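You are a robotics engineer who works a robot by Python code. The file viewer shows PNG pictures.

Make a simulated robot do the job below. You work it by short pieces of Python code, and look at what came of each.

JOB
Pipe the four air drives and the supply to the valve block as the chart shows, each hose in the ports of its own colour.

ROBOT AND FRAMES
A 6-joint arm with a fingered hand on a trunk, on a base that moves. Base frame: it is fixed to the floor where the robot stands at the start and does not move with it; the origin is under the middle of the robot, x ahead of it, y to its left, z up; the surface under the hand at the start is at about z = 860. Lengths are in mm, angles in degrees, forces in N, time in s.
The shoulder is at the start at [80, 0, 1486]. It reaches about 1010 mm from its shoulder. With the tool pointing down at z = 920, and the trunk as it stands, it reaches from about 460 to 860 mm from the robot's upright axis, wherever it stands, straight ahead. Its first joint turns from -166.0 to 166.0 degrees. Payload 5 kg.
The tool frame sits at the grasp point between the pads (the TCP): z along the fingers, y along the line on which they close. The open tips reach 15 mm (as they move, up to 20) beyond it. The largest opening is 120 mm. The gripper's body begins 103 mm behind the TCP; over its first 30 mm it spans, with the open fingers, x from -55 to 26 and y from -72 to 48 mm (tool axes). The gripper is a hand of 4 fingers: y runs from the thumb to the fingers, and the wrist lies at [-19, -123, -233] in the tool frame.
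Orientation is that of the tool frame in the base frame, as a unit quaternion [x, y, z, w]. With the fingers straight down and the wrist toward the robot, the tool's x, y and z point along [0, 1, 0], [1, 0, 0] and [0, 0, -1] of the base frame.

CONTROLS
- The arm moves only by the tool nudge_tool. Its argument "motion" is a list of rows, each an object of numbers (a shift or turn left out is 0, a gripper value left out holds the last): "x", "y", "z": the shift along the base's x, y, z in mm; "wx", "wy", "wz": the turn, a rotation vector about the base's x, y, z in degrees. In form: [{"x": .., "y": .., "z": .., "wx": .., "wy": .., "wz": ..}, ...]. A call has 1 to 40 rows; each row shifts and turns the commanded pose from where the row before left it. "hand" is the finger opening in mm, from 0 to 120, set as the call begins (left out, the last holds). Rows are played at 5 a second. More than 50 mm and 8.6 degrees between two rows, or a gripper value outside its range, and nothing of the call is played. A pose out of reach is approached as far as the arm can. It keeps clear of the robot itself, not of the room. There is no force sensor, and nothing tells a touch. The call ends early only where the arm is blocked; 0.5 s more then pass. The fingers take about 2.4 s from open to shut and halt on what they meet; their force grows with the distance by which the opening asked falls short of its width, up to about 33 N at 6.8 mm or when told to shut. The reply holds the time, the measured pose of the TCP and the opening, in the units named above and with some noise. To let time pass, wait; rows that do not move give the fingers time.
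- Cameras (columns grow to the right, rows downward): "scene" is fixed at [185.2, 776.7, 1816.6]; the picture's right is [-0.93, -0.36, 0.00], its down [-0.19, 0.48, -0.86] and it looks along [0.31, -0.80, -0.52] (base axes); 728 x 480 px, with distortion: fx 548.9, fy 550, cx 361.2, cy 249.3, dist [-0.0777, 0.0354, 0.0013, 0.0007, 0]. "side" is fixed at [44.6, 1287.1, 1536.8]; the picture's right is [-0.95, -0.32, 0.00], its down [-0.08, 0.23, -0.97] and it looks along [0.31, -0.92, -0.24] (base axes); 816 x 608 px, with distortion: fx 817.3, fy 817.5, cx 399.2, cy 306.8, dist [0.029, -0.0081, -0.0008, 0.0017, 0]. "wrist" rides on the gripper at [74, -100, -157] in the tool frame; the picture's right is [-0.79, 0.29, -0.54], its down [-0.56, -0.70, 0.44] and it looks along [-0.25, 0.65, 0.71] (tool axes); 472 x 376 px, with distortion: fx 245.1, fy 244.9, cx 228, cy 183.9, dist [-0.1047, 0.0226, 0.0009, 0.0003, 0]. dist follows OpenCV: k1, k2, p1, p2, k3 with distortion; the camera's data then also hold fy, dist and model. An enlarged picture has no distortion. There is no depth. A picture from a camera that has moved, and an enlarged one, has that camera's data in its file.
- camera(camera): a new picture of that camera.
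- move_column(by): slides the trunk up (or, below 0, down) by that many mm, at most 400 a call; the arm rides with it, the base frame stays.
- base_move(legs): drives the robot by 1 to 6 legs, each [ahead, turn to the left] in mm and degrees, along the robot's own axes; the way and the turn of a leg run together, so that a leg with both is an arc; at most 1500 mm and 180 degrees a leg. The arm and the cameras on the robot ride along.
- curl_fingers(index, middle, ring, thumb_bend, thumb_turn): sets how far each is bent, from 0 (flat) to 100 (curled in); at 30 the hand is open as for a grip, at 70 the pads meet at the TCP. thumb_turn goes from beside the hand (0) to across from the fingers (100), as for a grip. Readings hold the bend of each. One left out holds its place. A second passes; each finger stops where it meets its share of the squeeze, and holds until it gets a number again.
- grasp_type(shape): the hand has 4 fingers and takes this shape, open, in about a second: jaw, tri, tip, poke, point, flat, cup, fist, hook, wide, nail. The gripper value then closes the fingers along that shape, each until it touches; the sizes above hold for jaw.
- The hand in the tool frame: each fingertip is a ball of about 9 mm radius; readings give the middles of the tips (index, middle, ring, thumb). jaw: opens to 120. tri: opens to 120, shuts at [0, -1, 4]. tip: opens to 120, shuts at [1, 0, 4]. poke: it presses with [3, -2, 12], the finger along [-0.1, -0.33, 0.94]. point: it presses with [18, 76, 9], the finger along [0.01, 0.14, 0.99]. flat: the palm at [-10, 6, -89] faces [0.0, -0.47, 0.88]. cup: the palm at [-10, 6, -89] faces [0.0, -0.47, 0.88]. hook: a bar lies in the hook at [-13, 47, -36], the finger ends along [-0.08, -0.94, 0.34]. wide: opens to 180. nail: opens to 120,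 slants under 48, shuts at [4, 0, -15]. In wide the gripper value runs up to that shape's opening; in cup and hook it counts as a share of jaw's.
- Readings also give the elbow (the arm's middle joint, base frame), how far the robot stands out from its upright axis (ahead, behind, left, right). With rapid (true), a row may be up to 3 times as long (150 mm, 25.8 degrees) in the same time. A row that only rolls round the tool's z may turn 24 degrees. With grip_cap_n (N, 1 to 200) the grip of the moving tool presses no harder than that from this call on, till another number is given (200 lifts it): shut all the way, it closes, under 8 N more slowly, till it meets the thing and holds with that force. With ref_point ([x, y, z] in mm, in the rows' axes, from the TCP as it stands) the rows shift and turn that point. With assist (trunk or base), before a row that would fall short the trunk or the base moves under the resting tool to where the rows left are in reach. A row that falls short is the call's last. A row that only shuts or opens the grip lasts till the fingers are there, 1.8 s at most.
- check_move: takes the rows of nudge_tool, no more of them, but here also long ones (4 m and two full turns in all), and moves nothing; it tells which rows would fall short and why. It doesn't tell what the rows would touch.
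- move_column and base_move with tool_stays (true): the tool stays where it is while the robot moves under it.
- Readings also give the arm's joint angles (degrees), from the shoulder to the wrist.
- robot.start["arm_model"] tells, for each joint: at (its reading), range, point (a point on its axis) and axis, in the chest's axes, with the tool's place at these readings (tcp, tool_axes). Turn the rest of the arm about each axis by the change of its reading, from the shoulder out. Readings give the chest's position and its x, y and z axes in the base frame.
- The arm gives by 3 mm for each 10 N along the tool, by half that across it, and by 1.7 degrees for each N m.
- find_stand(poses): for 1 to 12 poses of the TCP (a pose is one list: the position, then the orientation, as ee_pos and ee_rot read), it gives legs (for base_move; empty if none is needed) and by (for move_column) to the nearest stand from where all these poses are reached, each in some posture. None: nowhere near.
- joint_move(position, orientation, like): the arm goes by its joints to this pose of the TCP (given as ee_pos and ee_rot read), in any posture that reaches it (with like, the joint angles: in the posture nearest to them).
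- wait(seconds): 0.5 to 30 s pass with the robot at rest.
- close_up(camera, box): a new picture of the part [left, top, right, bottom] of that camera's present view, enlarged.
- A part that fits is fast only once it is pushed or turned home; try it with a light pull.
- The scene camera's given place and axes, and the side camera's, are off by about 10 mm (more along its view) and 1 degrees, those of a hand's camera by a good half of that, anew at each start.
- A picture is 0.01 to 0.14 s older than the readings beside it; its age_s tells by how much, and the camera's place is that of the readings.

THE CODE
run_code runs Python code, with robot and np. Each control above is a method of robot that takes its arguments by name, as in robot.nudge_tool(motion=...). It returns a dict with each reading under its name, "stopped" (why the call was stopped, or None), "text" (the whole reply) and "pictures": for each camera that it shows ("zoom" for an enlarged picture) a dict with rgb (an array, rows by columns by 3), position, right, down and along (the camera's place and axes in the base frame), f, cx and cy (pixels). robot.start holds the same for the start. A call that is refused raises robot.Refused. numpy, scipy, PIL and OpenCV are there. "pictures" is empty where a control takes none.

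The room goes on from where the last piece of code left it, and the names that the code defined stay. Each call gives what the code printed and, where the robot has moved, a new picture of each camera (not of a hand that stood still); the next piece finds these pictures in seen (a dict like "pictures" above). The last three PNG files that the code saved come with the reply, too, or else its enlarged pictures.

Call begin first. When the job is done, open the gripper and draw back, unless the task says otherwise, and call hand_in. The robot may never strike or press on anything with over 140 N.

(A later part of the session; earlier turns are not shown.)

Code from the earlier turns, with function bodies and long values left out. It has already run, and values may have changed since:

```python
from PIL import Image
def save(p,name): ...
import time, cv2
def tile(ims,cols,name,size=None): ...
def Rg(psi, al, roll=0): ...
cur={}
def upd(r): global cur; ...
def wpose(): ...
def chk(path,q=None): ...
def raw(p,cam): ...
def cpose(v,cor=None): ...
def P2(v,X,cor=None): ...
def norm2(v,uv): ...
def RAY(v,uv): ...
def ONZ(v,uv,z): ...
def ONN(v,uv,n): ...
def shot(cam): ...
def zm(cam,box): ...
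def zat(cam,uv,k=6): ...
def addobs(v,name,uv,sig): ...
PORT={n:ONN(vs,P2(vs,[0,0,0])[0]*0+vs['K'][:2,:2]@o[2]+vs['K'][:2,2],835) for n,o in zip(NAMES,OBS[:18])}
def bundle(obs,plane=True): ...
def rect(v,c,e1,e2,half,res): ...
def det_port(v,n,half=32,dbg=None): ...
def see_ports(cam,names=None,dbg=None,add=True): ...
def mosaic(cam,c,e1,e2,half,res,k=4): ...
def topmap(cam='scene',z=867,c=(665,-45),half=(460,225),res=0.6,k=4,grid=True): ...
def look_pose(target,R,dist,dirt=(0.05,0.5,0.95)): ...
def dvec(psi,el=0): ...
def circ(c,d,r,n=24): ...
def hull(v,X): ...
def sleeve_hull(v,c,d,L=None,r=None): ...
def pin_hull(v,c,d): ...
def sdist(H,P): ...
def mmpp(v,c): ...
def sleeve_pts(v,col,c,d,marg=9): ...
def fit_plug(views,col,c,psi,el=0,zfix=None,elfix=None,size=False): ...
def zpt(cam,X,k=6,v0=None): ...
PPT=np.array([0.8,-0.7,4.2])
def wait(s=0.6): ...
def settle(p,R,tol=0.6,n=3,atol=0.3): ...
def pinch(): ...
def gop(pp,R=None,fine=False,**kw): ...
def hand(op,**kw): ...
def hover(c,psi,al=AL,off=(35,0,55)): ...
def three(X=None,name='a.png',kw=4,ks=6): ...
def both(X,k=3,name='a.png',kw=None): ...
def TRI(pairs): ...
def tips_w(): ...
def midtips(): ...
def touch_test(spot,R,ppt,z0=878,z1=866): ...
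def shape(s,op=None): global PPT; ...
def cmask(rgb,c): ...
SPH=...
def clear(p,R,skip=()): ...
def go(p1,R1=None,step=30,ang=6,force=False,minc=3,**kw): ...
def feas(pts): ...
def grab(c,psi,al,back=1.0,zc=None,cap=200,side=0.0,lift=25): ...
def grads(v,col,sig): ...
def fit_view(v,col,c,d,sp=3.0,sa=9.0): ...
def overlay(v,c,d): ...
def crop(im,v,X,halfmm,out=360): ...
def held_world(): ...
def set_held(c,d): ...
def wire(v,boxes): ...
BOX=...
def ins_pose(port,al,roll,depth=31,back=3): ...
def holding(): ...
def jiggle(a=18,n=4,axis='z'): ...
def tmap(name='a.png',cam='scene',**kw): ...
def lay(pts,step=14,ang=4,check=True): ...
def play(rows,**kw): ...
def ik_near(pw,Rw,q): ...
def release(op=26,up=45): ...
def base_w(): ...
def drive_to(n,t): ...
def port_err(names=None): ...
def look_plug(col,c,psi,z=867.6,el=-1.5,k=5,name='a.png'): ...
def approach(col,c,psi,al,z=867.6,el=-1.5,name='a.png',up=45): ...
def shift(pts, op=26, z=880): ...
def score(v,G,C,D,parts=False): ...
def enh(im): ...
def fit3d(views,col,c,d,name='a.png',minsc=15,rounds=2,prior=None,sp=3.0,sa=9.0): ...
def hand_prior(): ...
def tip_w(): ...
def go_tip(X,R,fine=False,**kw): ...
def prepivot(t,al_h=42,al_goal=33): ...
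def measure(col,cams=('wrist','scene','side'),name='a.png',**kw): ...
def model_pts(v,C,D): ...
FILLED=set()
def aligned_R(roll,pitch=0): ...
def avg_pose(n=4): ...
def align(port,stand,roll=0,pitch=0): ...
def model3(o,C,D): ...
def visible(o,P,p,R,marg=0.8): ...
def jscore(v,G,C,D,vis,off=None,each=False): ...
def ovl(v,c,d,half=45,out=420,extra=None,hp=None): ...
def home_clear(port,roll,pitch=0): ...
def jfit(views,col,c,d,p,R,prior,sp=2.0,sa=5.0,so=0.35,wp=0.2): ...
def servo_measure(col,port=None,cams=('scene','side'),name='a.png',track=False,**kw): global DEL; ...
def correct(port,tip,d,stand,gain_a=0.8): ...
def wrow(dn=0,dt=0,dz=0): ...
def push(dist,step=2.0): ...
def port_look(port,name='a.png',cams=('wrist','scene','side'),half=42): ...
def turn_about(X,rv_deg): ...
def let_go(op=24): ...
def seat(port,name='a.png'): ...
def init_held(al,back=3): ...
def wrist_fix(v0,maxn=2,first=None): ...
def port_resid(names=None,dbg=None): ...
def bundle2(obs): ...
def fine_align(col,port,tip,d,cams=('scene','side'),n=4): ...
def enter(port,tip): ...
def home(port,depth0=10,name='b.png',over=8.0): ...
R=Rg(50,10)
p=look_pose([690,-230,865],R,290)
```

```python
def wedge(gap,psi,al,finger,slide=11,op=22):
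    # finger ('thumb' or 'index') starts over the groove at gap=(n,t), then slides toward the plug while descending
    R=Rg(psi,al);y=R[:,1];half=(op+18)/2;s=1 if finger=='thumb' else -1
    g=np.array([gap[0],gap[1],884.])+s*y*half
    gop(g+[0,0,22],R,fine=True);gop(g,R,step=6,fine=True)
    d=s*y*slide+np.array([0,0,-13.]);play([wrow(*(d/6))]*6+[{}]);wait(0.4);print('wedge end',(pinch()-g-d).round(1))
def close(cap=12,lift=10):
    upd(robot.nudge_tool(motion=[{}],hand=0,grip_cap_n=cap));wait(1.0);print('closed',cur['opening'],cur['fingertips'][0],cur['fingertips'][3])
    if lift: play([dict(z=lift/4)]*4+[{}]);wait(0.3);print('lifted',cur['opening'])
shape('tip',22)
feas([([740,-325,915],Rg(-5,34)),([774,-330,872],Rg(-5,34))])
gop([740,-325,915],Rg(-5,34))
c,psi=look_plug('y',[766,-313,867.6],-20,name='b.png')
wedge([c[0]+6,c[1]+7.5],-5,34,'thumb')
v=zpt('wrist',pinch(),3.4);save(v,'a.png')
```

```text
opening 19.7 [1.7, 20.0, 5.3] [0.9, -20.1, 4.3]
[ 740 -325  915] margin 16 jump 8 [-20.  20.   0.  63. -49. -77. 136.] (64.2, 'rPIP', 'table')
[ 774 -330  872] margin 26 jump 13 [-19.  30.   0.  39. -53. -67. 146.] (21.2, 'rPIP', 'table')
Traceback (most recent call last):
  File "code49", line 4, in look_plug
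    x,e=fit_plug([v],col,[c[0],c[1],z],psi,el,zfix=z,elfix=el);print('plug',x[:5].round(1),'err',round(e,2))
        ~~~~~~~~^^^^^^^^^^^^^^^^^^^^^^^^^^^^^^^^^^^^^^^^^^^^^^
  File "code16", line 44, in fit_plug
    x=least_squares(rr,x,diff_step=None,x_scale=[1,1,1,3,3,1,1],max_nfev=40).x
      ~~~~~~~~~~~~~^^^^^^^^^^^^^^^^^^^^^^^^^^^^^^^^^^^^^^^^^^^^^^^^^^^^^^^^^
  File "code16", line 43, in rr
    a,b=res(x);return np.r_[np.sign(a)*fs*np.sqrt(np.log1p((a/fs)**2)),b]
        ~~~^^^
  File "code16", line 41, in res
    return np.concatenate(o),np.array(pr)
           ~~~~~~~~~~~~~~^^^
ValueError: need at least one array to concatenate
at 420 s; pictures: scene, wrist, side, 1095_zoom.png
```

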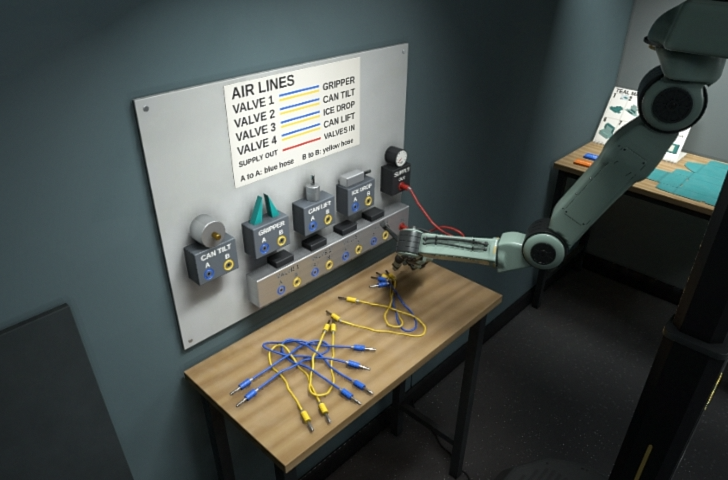

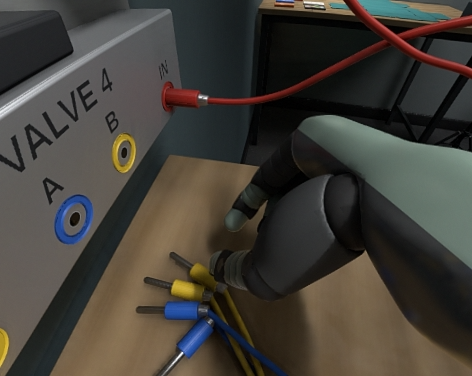

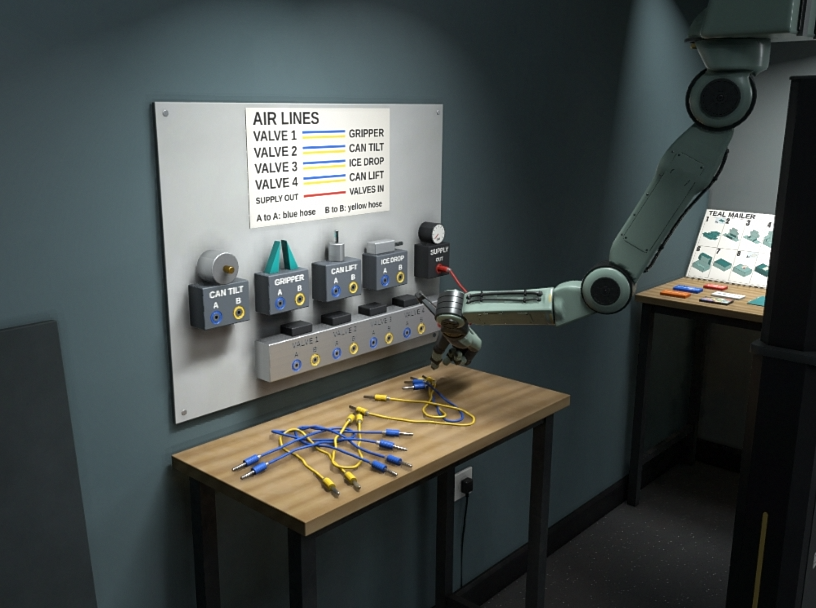

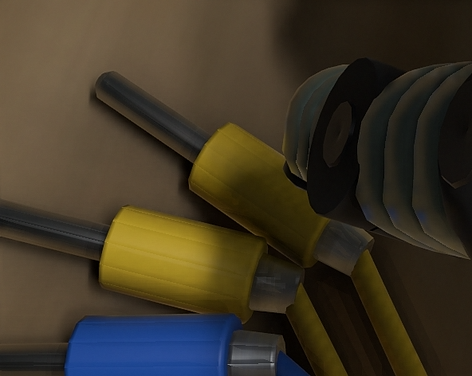

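```python
def lmap(c,half=50,z=868,cam='wrist',name='a.png',res=0.2,k=3.5):
    v=zpt(cam,[c[0],c[1],z],k);im,X=rect(v,[c[0],c[1],z],[0,-1,0],[-1,0,0],half,res);im=np.ascontiguousarray(enh(im))
    for t in np.arange(np.ceil((c[1]-half)/10)*10,c[1]+half,10):
        x=int(round((c[1]+half-t)/res))
        if t%20==0: cv2.putText(im,'%d'%t,(x-14,12),0,0.4,(255,255,255),1)
        for n in np.arange(np.ceil((c[0]-half)/10)*10,c[0]+half,10):
            y=int(round((c[0]+half-n)/res));cv2.circle(im,(x,y),1,(255,255,255),-1)
            if n%20==0: cv2.putText(im,'%d'%n,(0,y+4),0,0.4,(255,255,255),1)
    if name: Image.fromarray(im).save(name)
    return im
i1=lmap([770,-305],name=None)
wedge([772,-305],-5,34,'thumb')
i2=lmap([770,-315],name=None);tile([i1,i2],2,'a.png')
```

```text
Traceback (most recent call last):
  File "code75", line 13, in <module>
    wedge([772,-305],-5,34,'thumb')
    ~~~~~^^^^^^^^^^^^^^^^^^^^^^^^^^
  File "code74", line 7, in wedge
    d=s*y*slide+np.array([0,0,-13.]);play([wrow(*(d/6))]*6+[{}]);wait(0.4);print('wedge end',(pinch()-g-d).round(1))
                                                                 ~~~~^^^^^
  File "code17", line 4, in wait
    def wait(s=0.6): return upd(robot.wait(seconds=s))
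                                ~~~~~~~~~~^^^^^^^^^^^
Refused: 0.4 is not a number from 0.5 to 30
at 429 s; pictures: scene, wrist, side, 1098_zoom.png
```

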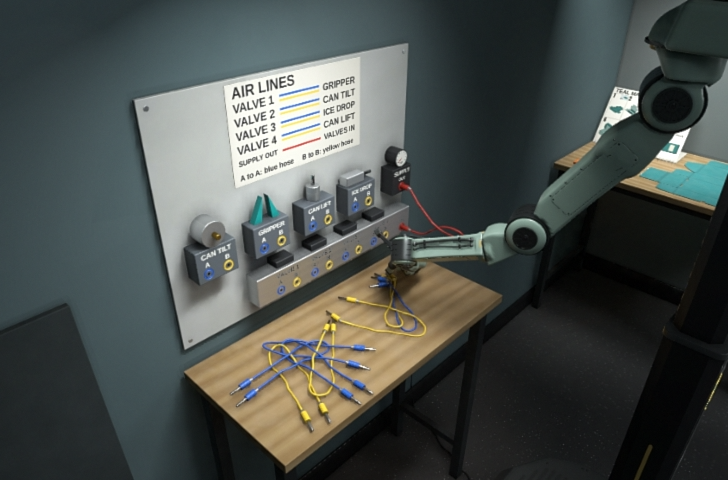

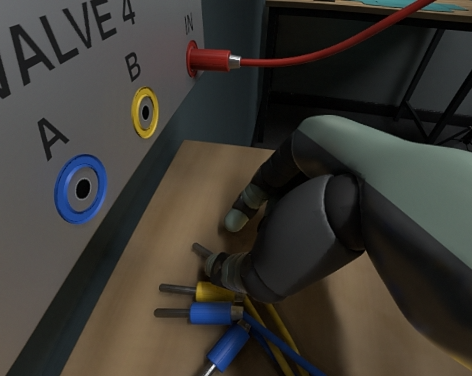

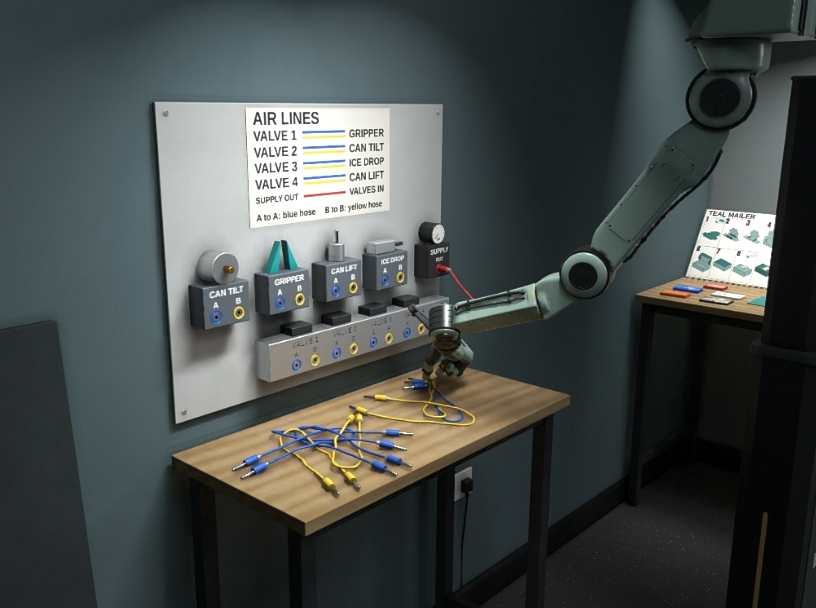

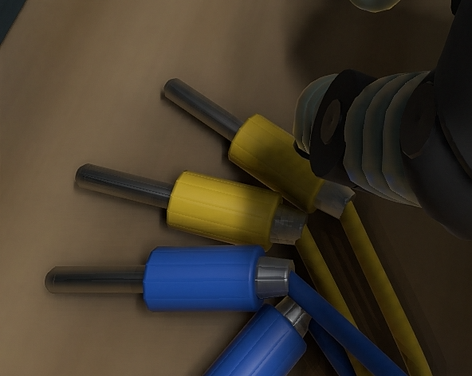

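```python
def wait(s=0.6): return upd(robot.wait(seconds=max(0.5,s)))
wait();print(pinch().round(1),tips_w()[[0,3]].round(1))
vv=three(kw=3.4)
```

```text
[ 770.4 -333.3  877.9] [[ 769.9 -354.   877.3]
 [ 771.2 -314.3  878.2]]
at 431 s; pictures: scene, wrist, side, a.png
```

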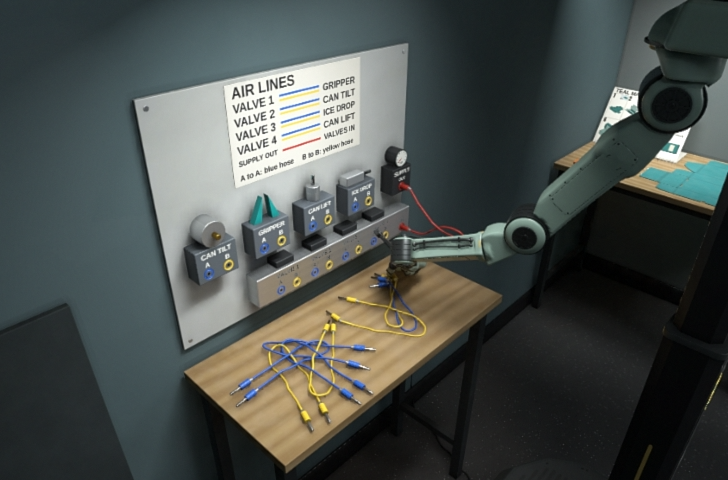

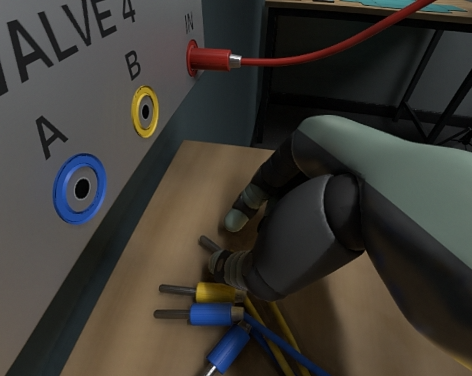

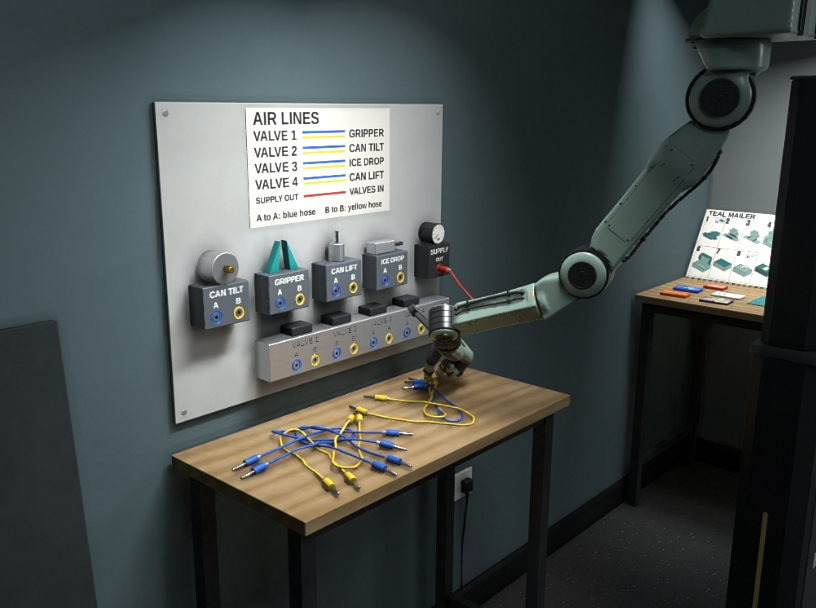

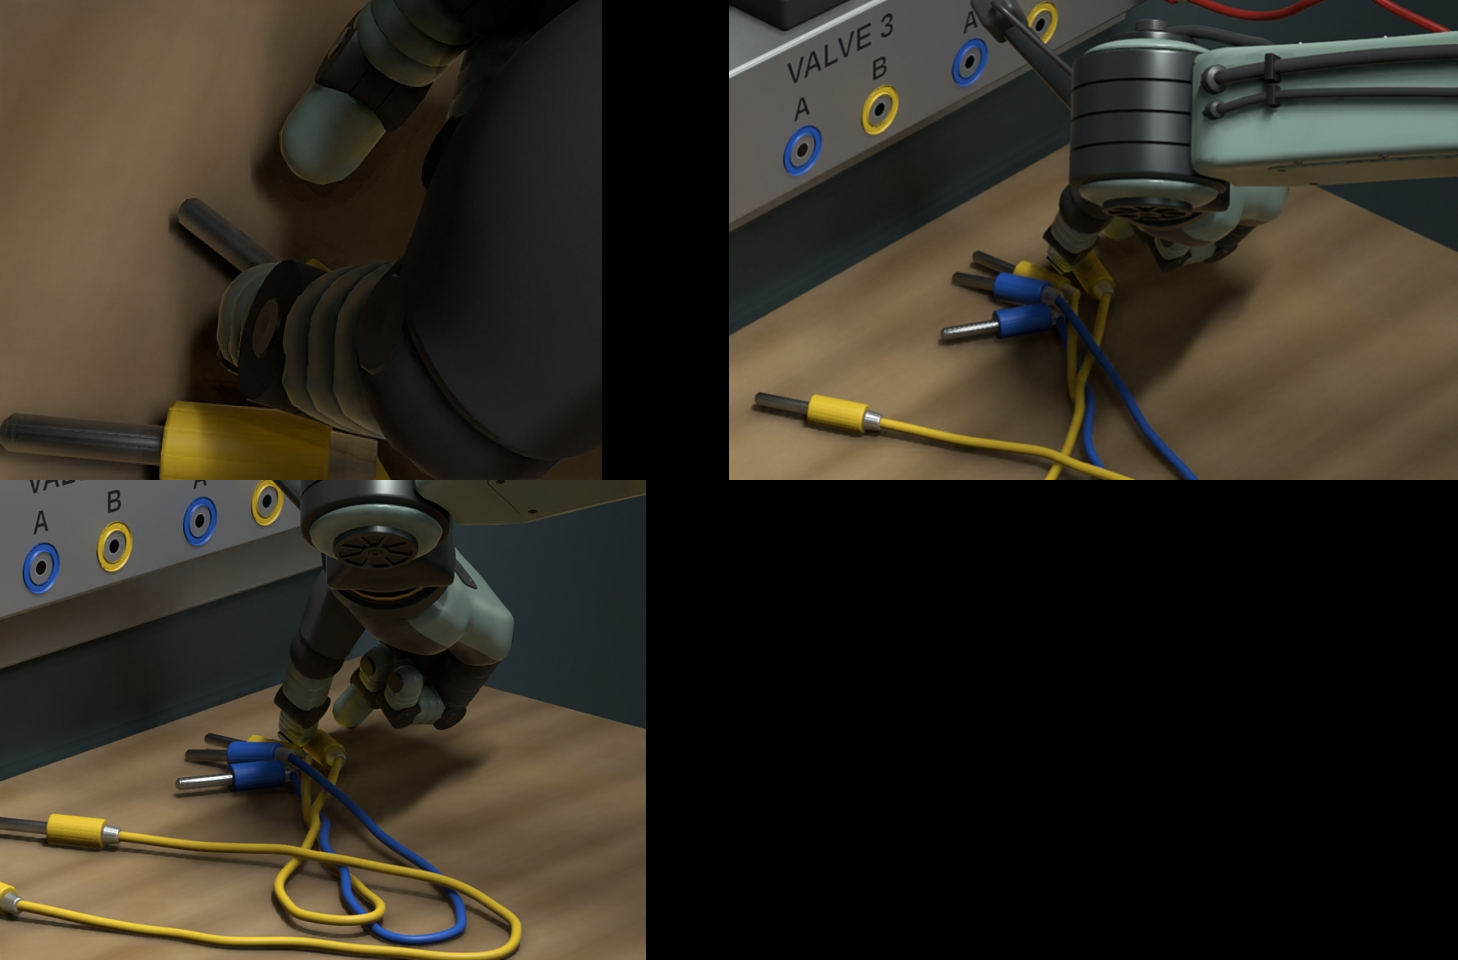

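```python
play([wrow(-1,-2.5,0.7)]*5+[{}]);wait();print(pinch().round(1))
play([wrow(-2,-3,0)]*3+[{}]);wait();print(pinch().round(1))
vv=three(kw=3.4)
```

```text
[ 764.1 -348.3  877.2]
[ 758.4 -357.2  878.5]
at 435 s; pictures: scene, wrist, side, a.png
```

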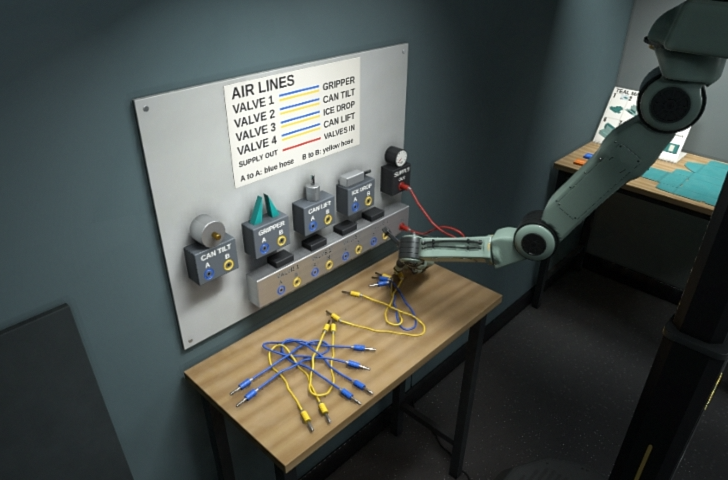

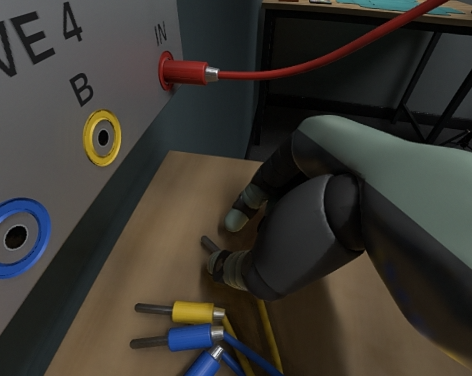

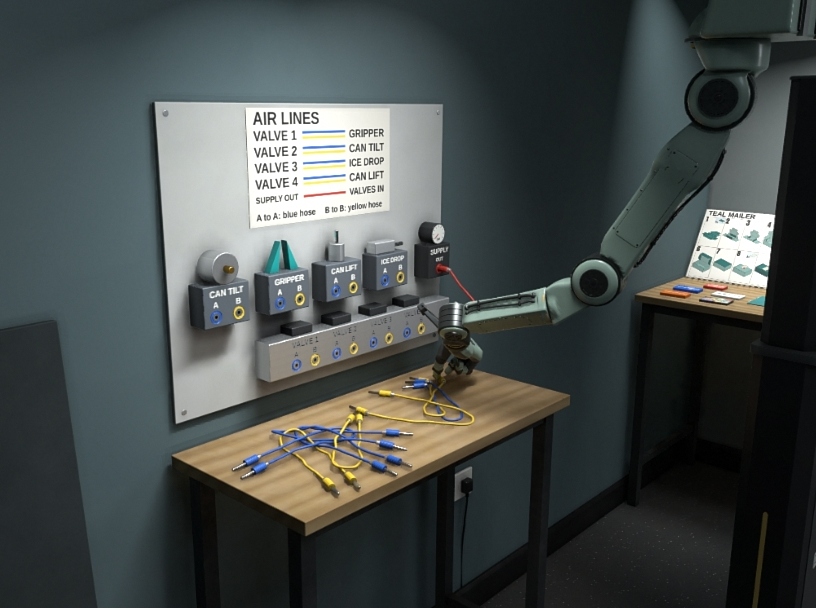

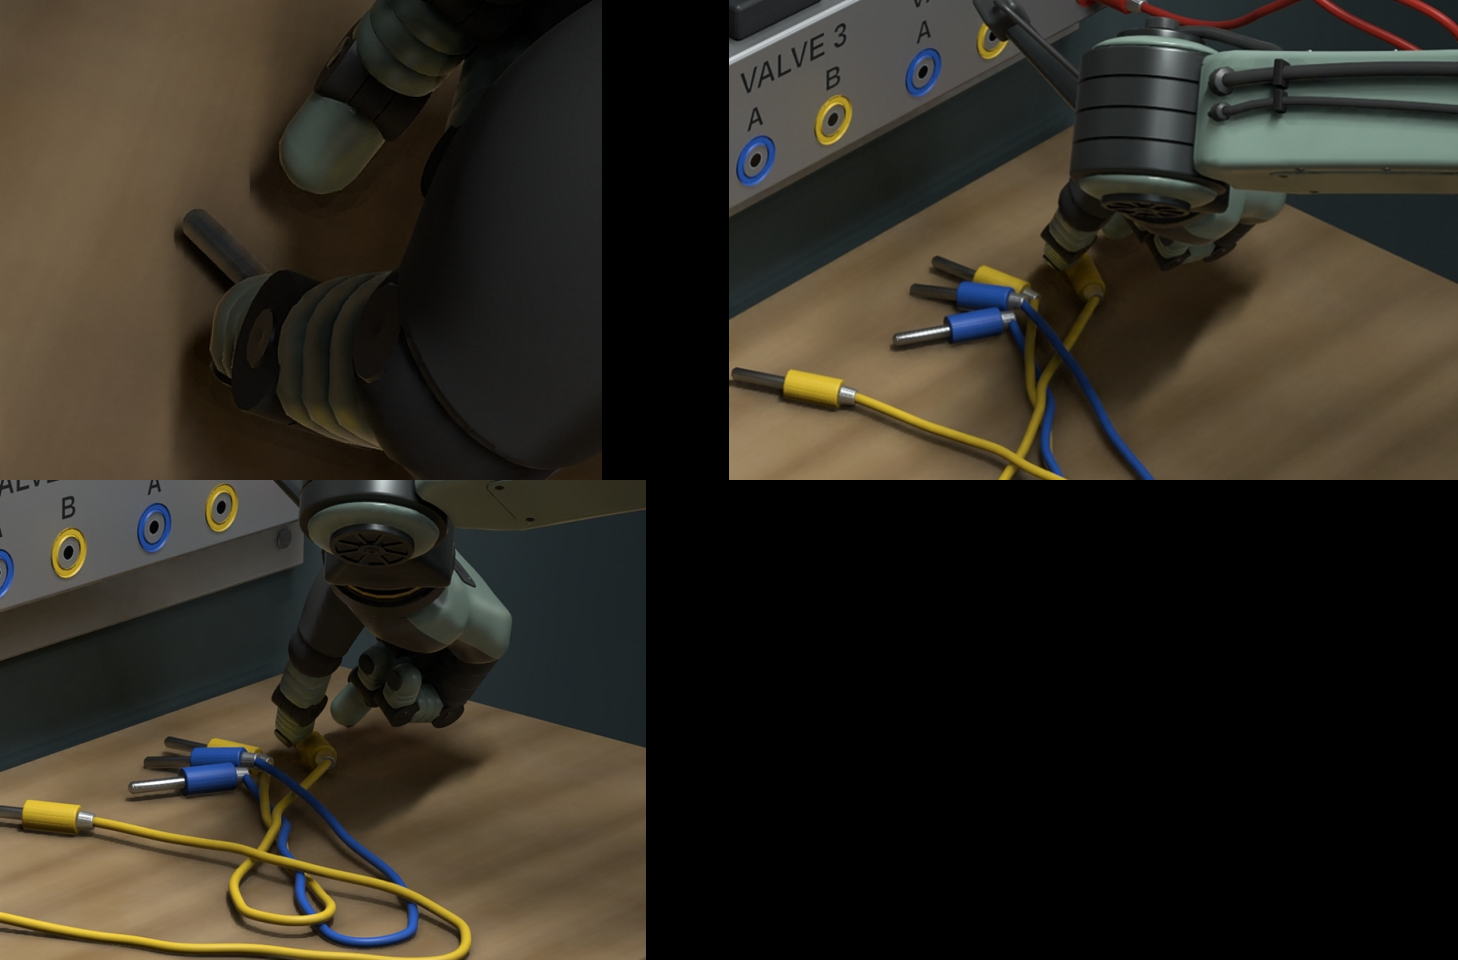

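```python
play([wrow(-5,-3,0)]*11+[{}]);wait();print(pinch().round(1))
play([wrow(0,0,10)]*4+[{}]);gop([640,-380,940],Rg(20,25))
tmap(c=(660,-230),half=(230,200),res=0.5)
```

```text
[ 705.5 -389.   881.1]
at 441 s; pictures: scene, wrist, side, a.png
```

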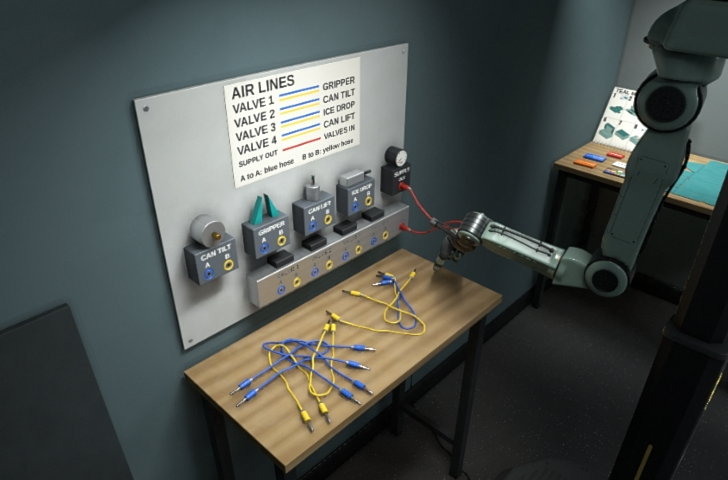

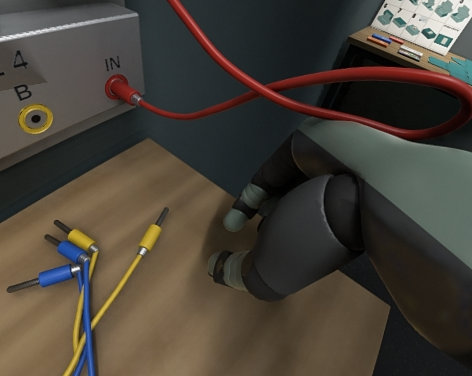

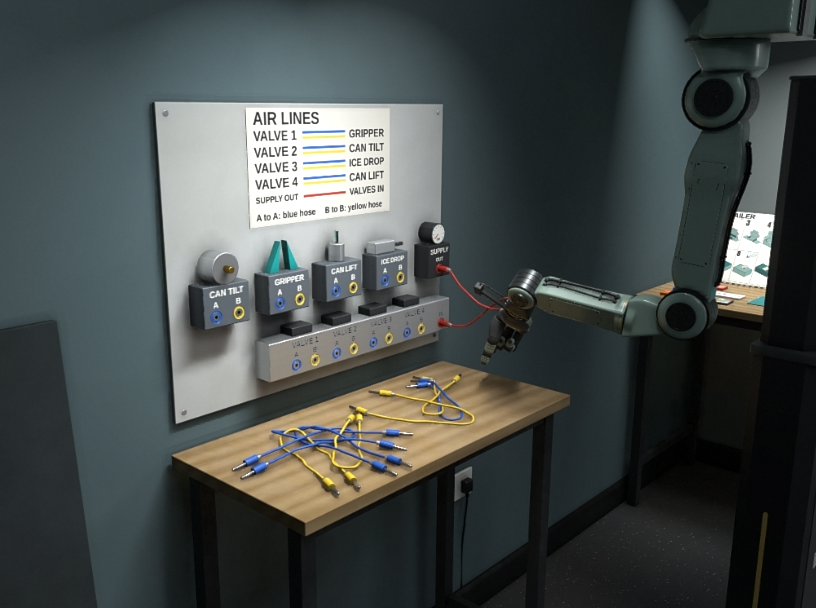

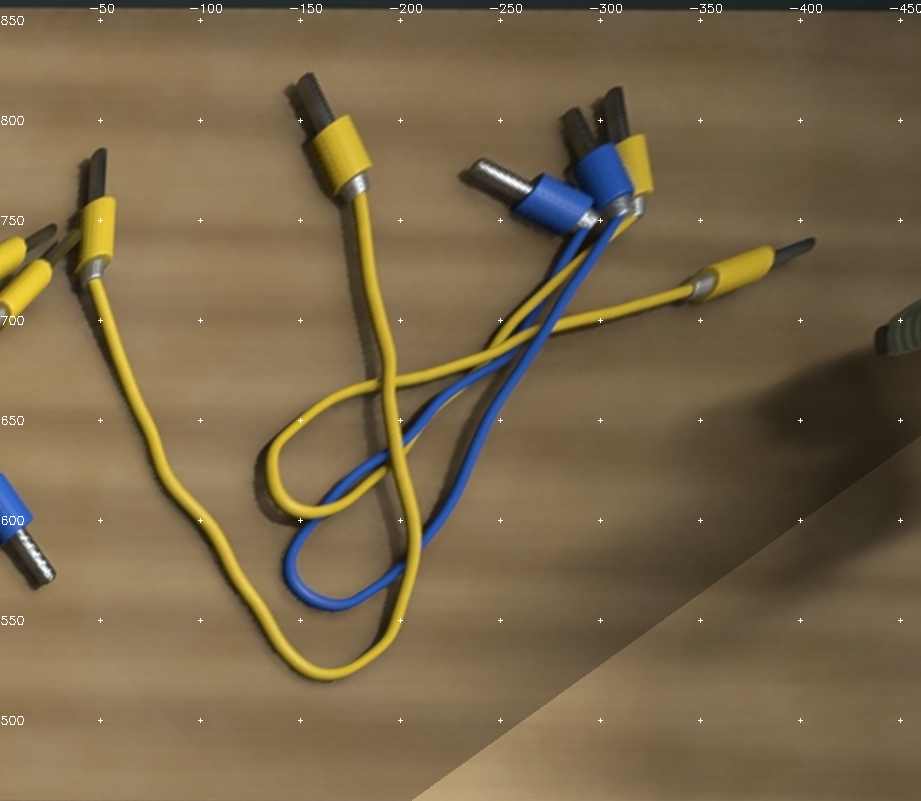

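```python
gop([620,-290,935],Rg(30,20));shape('nail',26)
feas([([650,-290,930],Rg(110,5)),([715,-345,915],Rg(115,0)),([724,-369,869],Rg(115,0))])
gop([650,-290,930],Rg(110,5));gop([735,-385,915],Rg(115,0));wait()
c,psi=look_plug('y',[724,-369],-65)
```

```text
opening 26.4 [4.1, 21.7, -14.9] [3.3, -22.4, -17.0]
[ 650 -290  930] margin 15 jump 9 [  1.   6.   0.  90.  18. -63. -23.] (84.6, 'rPIP', 'table')
[ 715 -345  915] margin 27 jump 6 [  6.  16.   0.  74.  21. -59. -37.] (28.4, 'rMCP', 'valve')
[ 724 -369  869] margin 36 jump 7 [  9.  20.   0.  61.  25. -51. -45.] (23.9, 'rMCP', 'valve')
go: off by [-7.1  5.2 -3.5] 1.7
plug [ 720.7 -363.   867.6  -68.7   -1.5] err 0.32
at 453 s; pictures: scene, wrist, side, a.png
```

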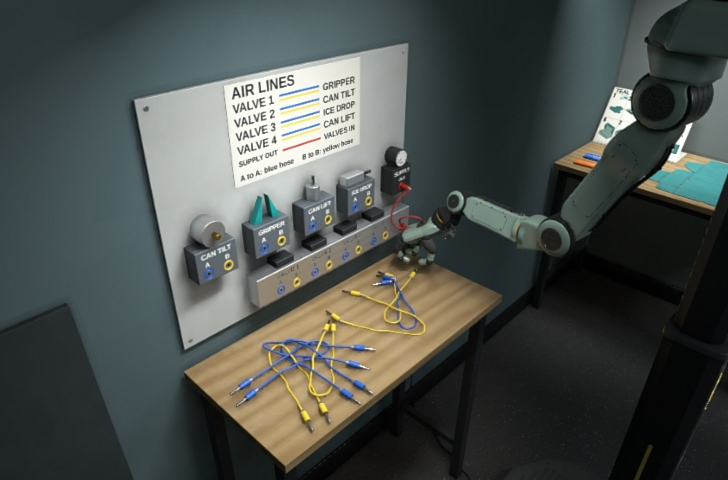

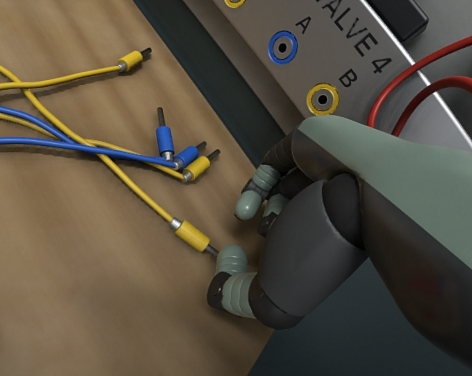

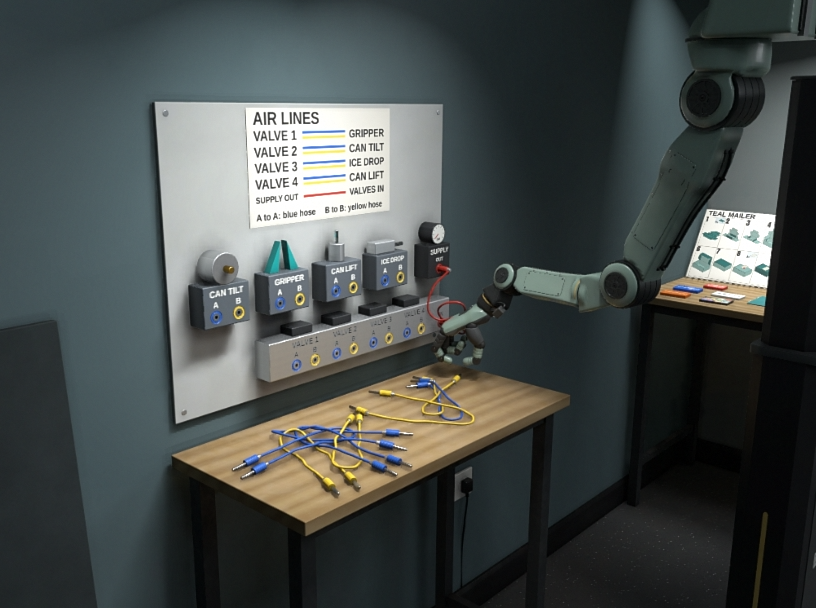

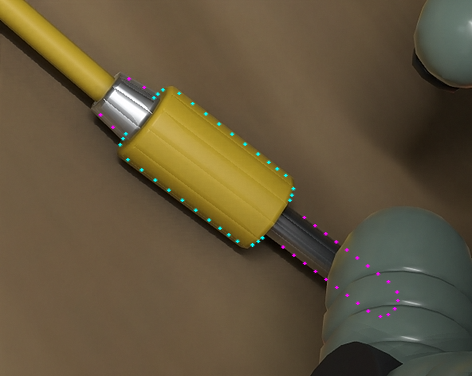

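```python
SPH.update({'mMCP':((-16,42,-98),15),'back1':((-20,20,-118),22),'back2':((-20,-20,-135),25),'rMCP':((-42,40,-98),16),'iMCP':((10,42,-97),15)})
def fill(port):
    FILLED.add(port);X=PORT[port];BOX['plug'+port]=([X[0]-37,X[1]-7,X[2]-7],[X[0],X[1]+7,X[2]+7])
fill('IN');fill('sup')
print('now',clear(*wpose()))
play([wrow(-6,6,-1)]*5+[{}]);wait();print(pinch(),clear(*wpose()))
R=Rg(psi+180,0);print(clear(np.array([c[0],c[1],869])-R@PPT,R),clear(np.array([c[0],c[1],893])-R@PPT,R))
_=seat('IN','b.png')
```

```text
now (-12.0, 'rMCP', 'plugIN')
[ 704.307 -356.043  910.506] (13.8, 'rMCP', 'plugIN')
(18.7, 'palm2', 'plugIN') (1.5, 'rMCP', 'plugIN')
at 455 s; pictures: scene, wrist, side, b.png
```

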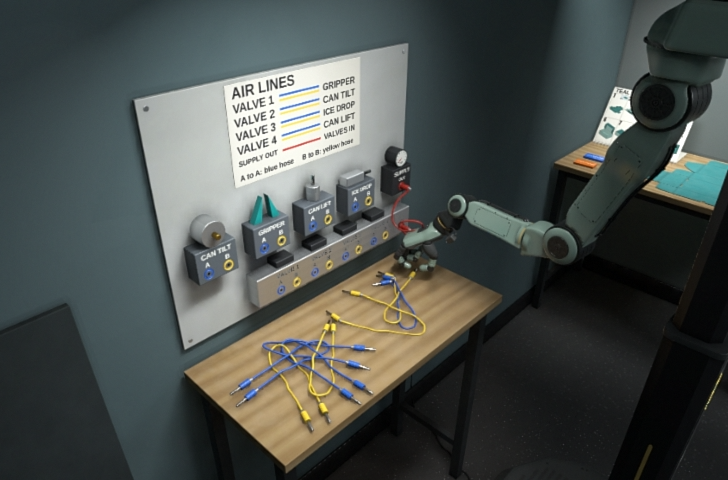

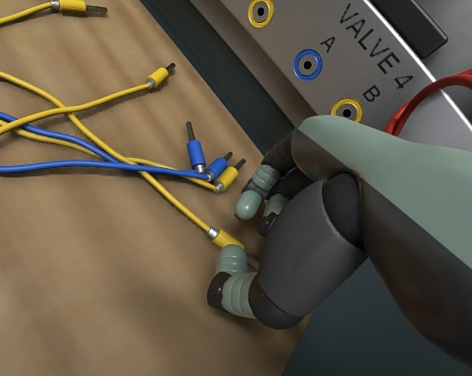

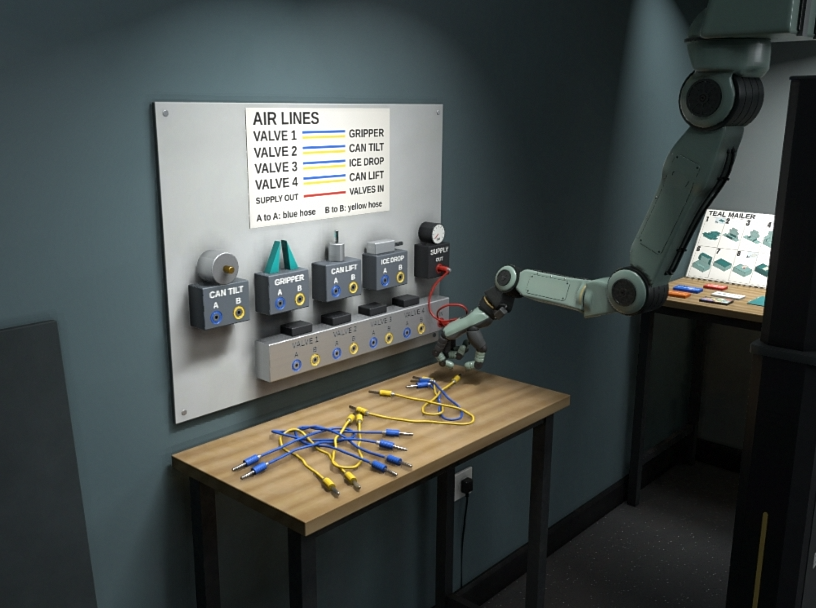

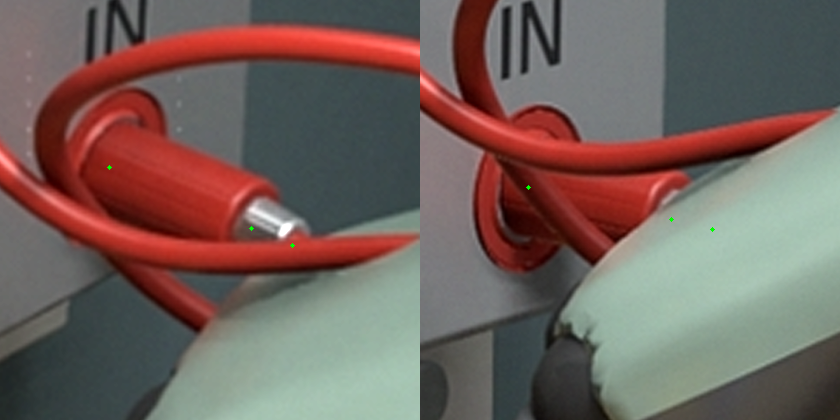

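```python
R=Rg(111,0)
gop([712,-358,890],R,step=8);gop([720,-364,886],R,step=5,fine=True)
c,psi=look_plug('y',c,psi)
def grab2(c,psi,al,back=0,lift=14,up=16):
    R=Rg(psi,al);g=np.array(c,float)-back*dvec(psi);g[2]=869.0+abs(al)*0.06
    gop(g+[0,0,up],R,fine=True,step=8)
    gop(g+[0,0,6],R,step=6);settle(g+[0,0,6]-R@PPT,R,n=2)
    play([dict(z=-3.5),dict(z=-3.5),{}]);print('down',(pinch()-g).round(1));close(200,lift)
grab2(c,psi+180,0)
v=zpt('wrist',pinch(),3.4);save(v,'b.png')
```

```text
plug [ 720.7 -362.5  867.6  -67.4   -1.5] err 0.28
down [-0.5 -0.1  0.8]
closed 8.6 [6.0, 12.2, -16.4] [1.6, -14.4, -18.3]
lifted 8.6
at 468 s; pictures: scene, wrist, side, a.png, b.png
```

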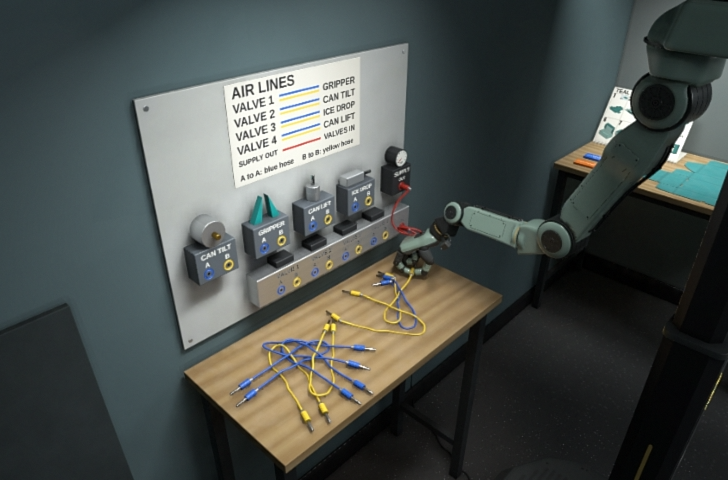

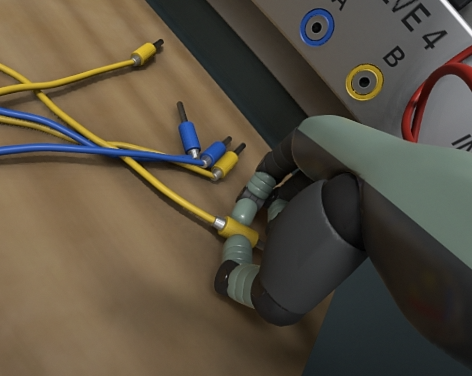

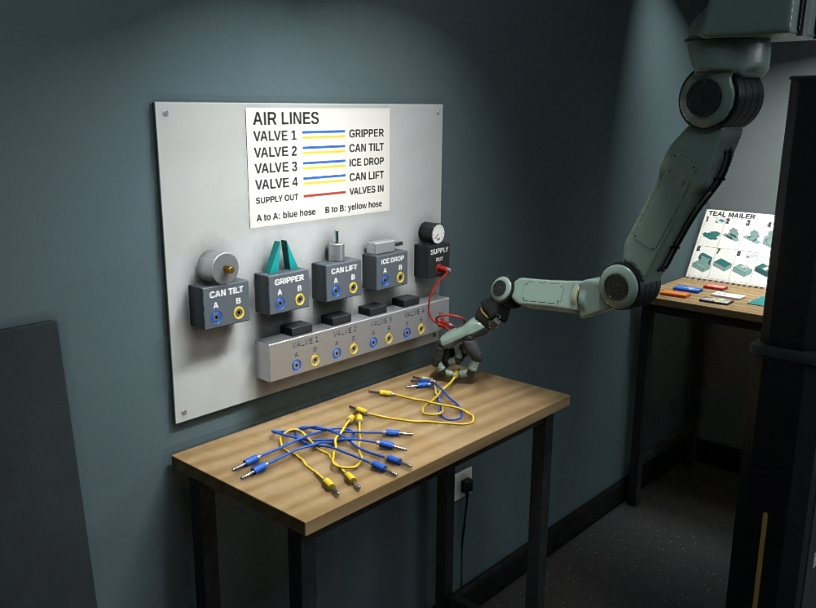

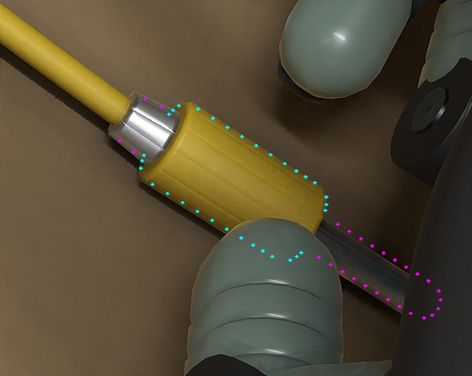

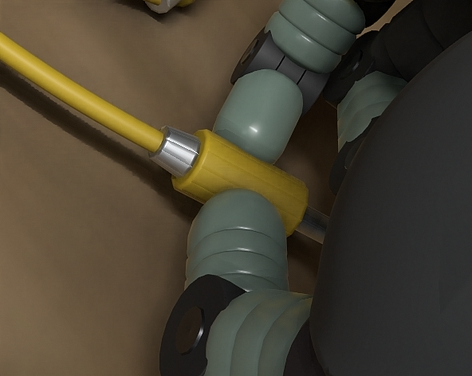

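```python
P=[([660,-320,890],Rg(112,0)),([640,-290,960],Rg(120,-20)),([650,-260,1060],Rg(135,-45)),([660,-250,1150],Rg(145,-65))]
feas(P+[([670,-250,1300],Rg(150,-85)),([680,-250,1440],Rg(150,-95))])
lay(P,step=11,ang=3.5);wait();print(cur['opening'])
a=both([680,-250,960],3,'a.png')
```

```text
[ 660 -320  890] margin 25 jump 6 [  3.   7.   0.  82.  18. -56. -31.] (25.5, 'rMCP', 'plugIN')
[ 640 -290  960] margin 19 jump 6 [ -9.   1.   0. 100.  -2. -60. -27.] (69.4, 'rPIP', 'table')
[ 650 -260 1060] margin 17 jump 3 [-19.  -1.   0. 113. -16. -58. -40.] (115.6, 'rPIP', 'valve')
[ 660 -250 1150] margin 15 jump 4 [-22.  -3.   0. 121. -21. -50. -55.] (122.9, 'rPIP', 'ice')
[ 670 -250 1300] margin 15 jump 4 [-21.   0.   0. 132. -19. -48. -73.] (132.6, 'rPIP', 'ice')
[ 680 -250 1440] margin 8 jump 3 [-21.  13.   0. 139. -17. -59. -85.] (169.2, 'iPIP', 'panel')
7.8
at 476 s; pictures: scene, wrist, side, a.png
```

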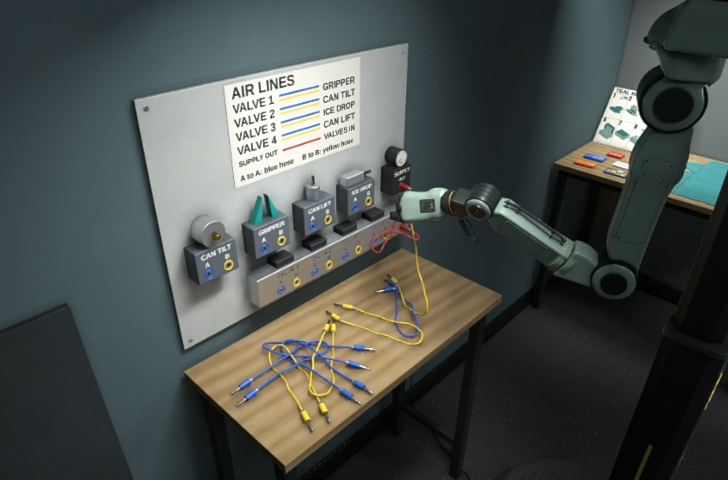

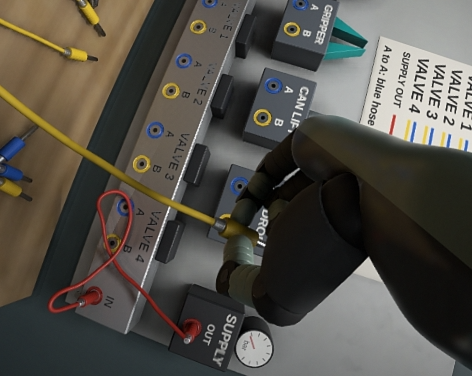

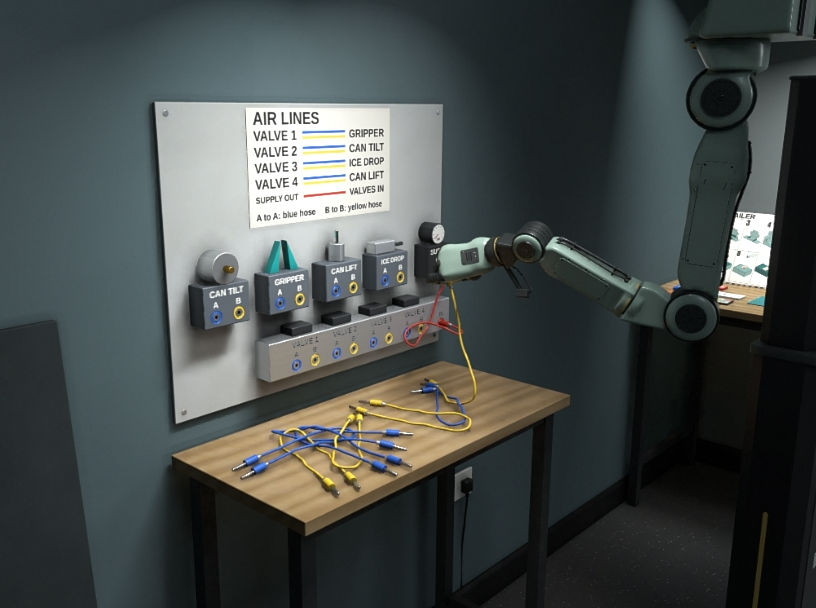

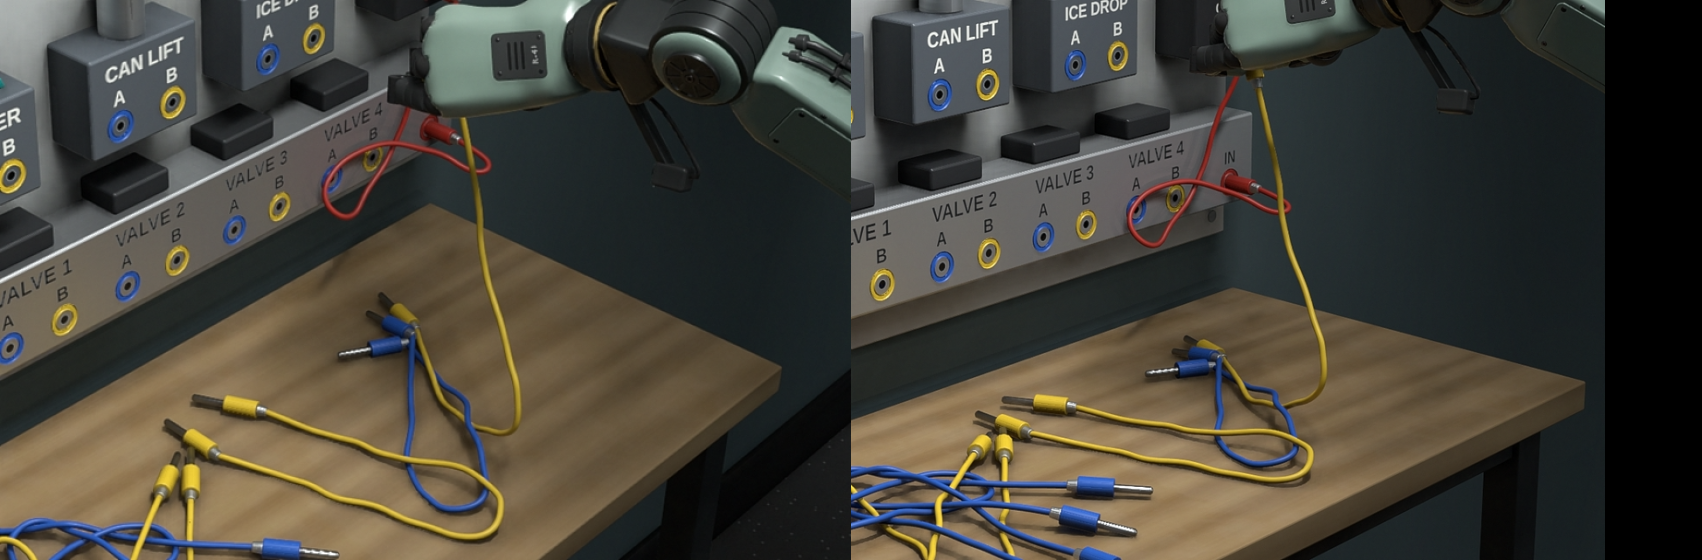

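```python
ims=[]
for n,t,z,ps,al in [(660,-260,1260,150,-80),(680,-270,1350,150,-90),(690,-280,1430,150,-95)]:
    gop([n,t,z],Rg(ps,al),step=10,ang=3);jiggle(20,2);wait(0.8);print(z,cur['opening'])
    ims+=[zpt('scene',[700,-250,930],3.6)['rgb']]
    if not holding(): break
ims+=[zpt('side',[700,-250,930],3.6)['rgb']]
tile(ims,2,'a.png',420)
```

```text
1260 7.9
1350 7.9
1430 7.4
at 491 s; pictures: scene, wrist, side, a.png
```

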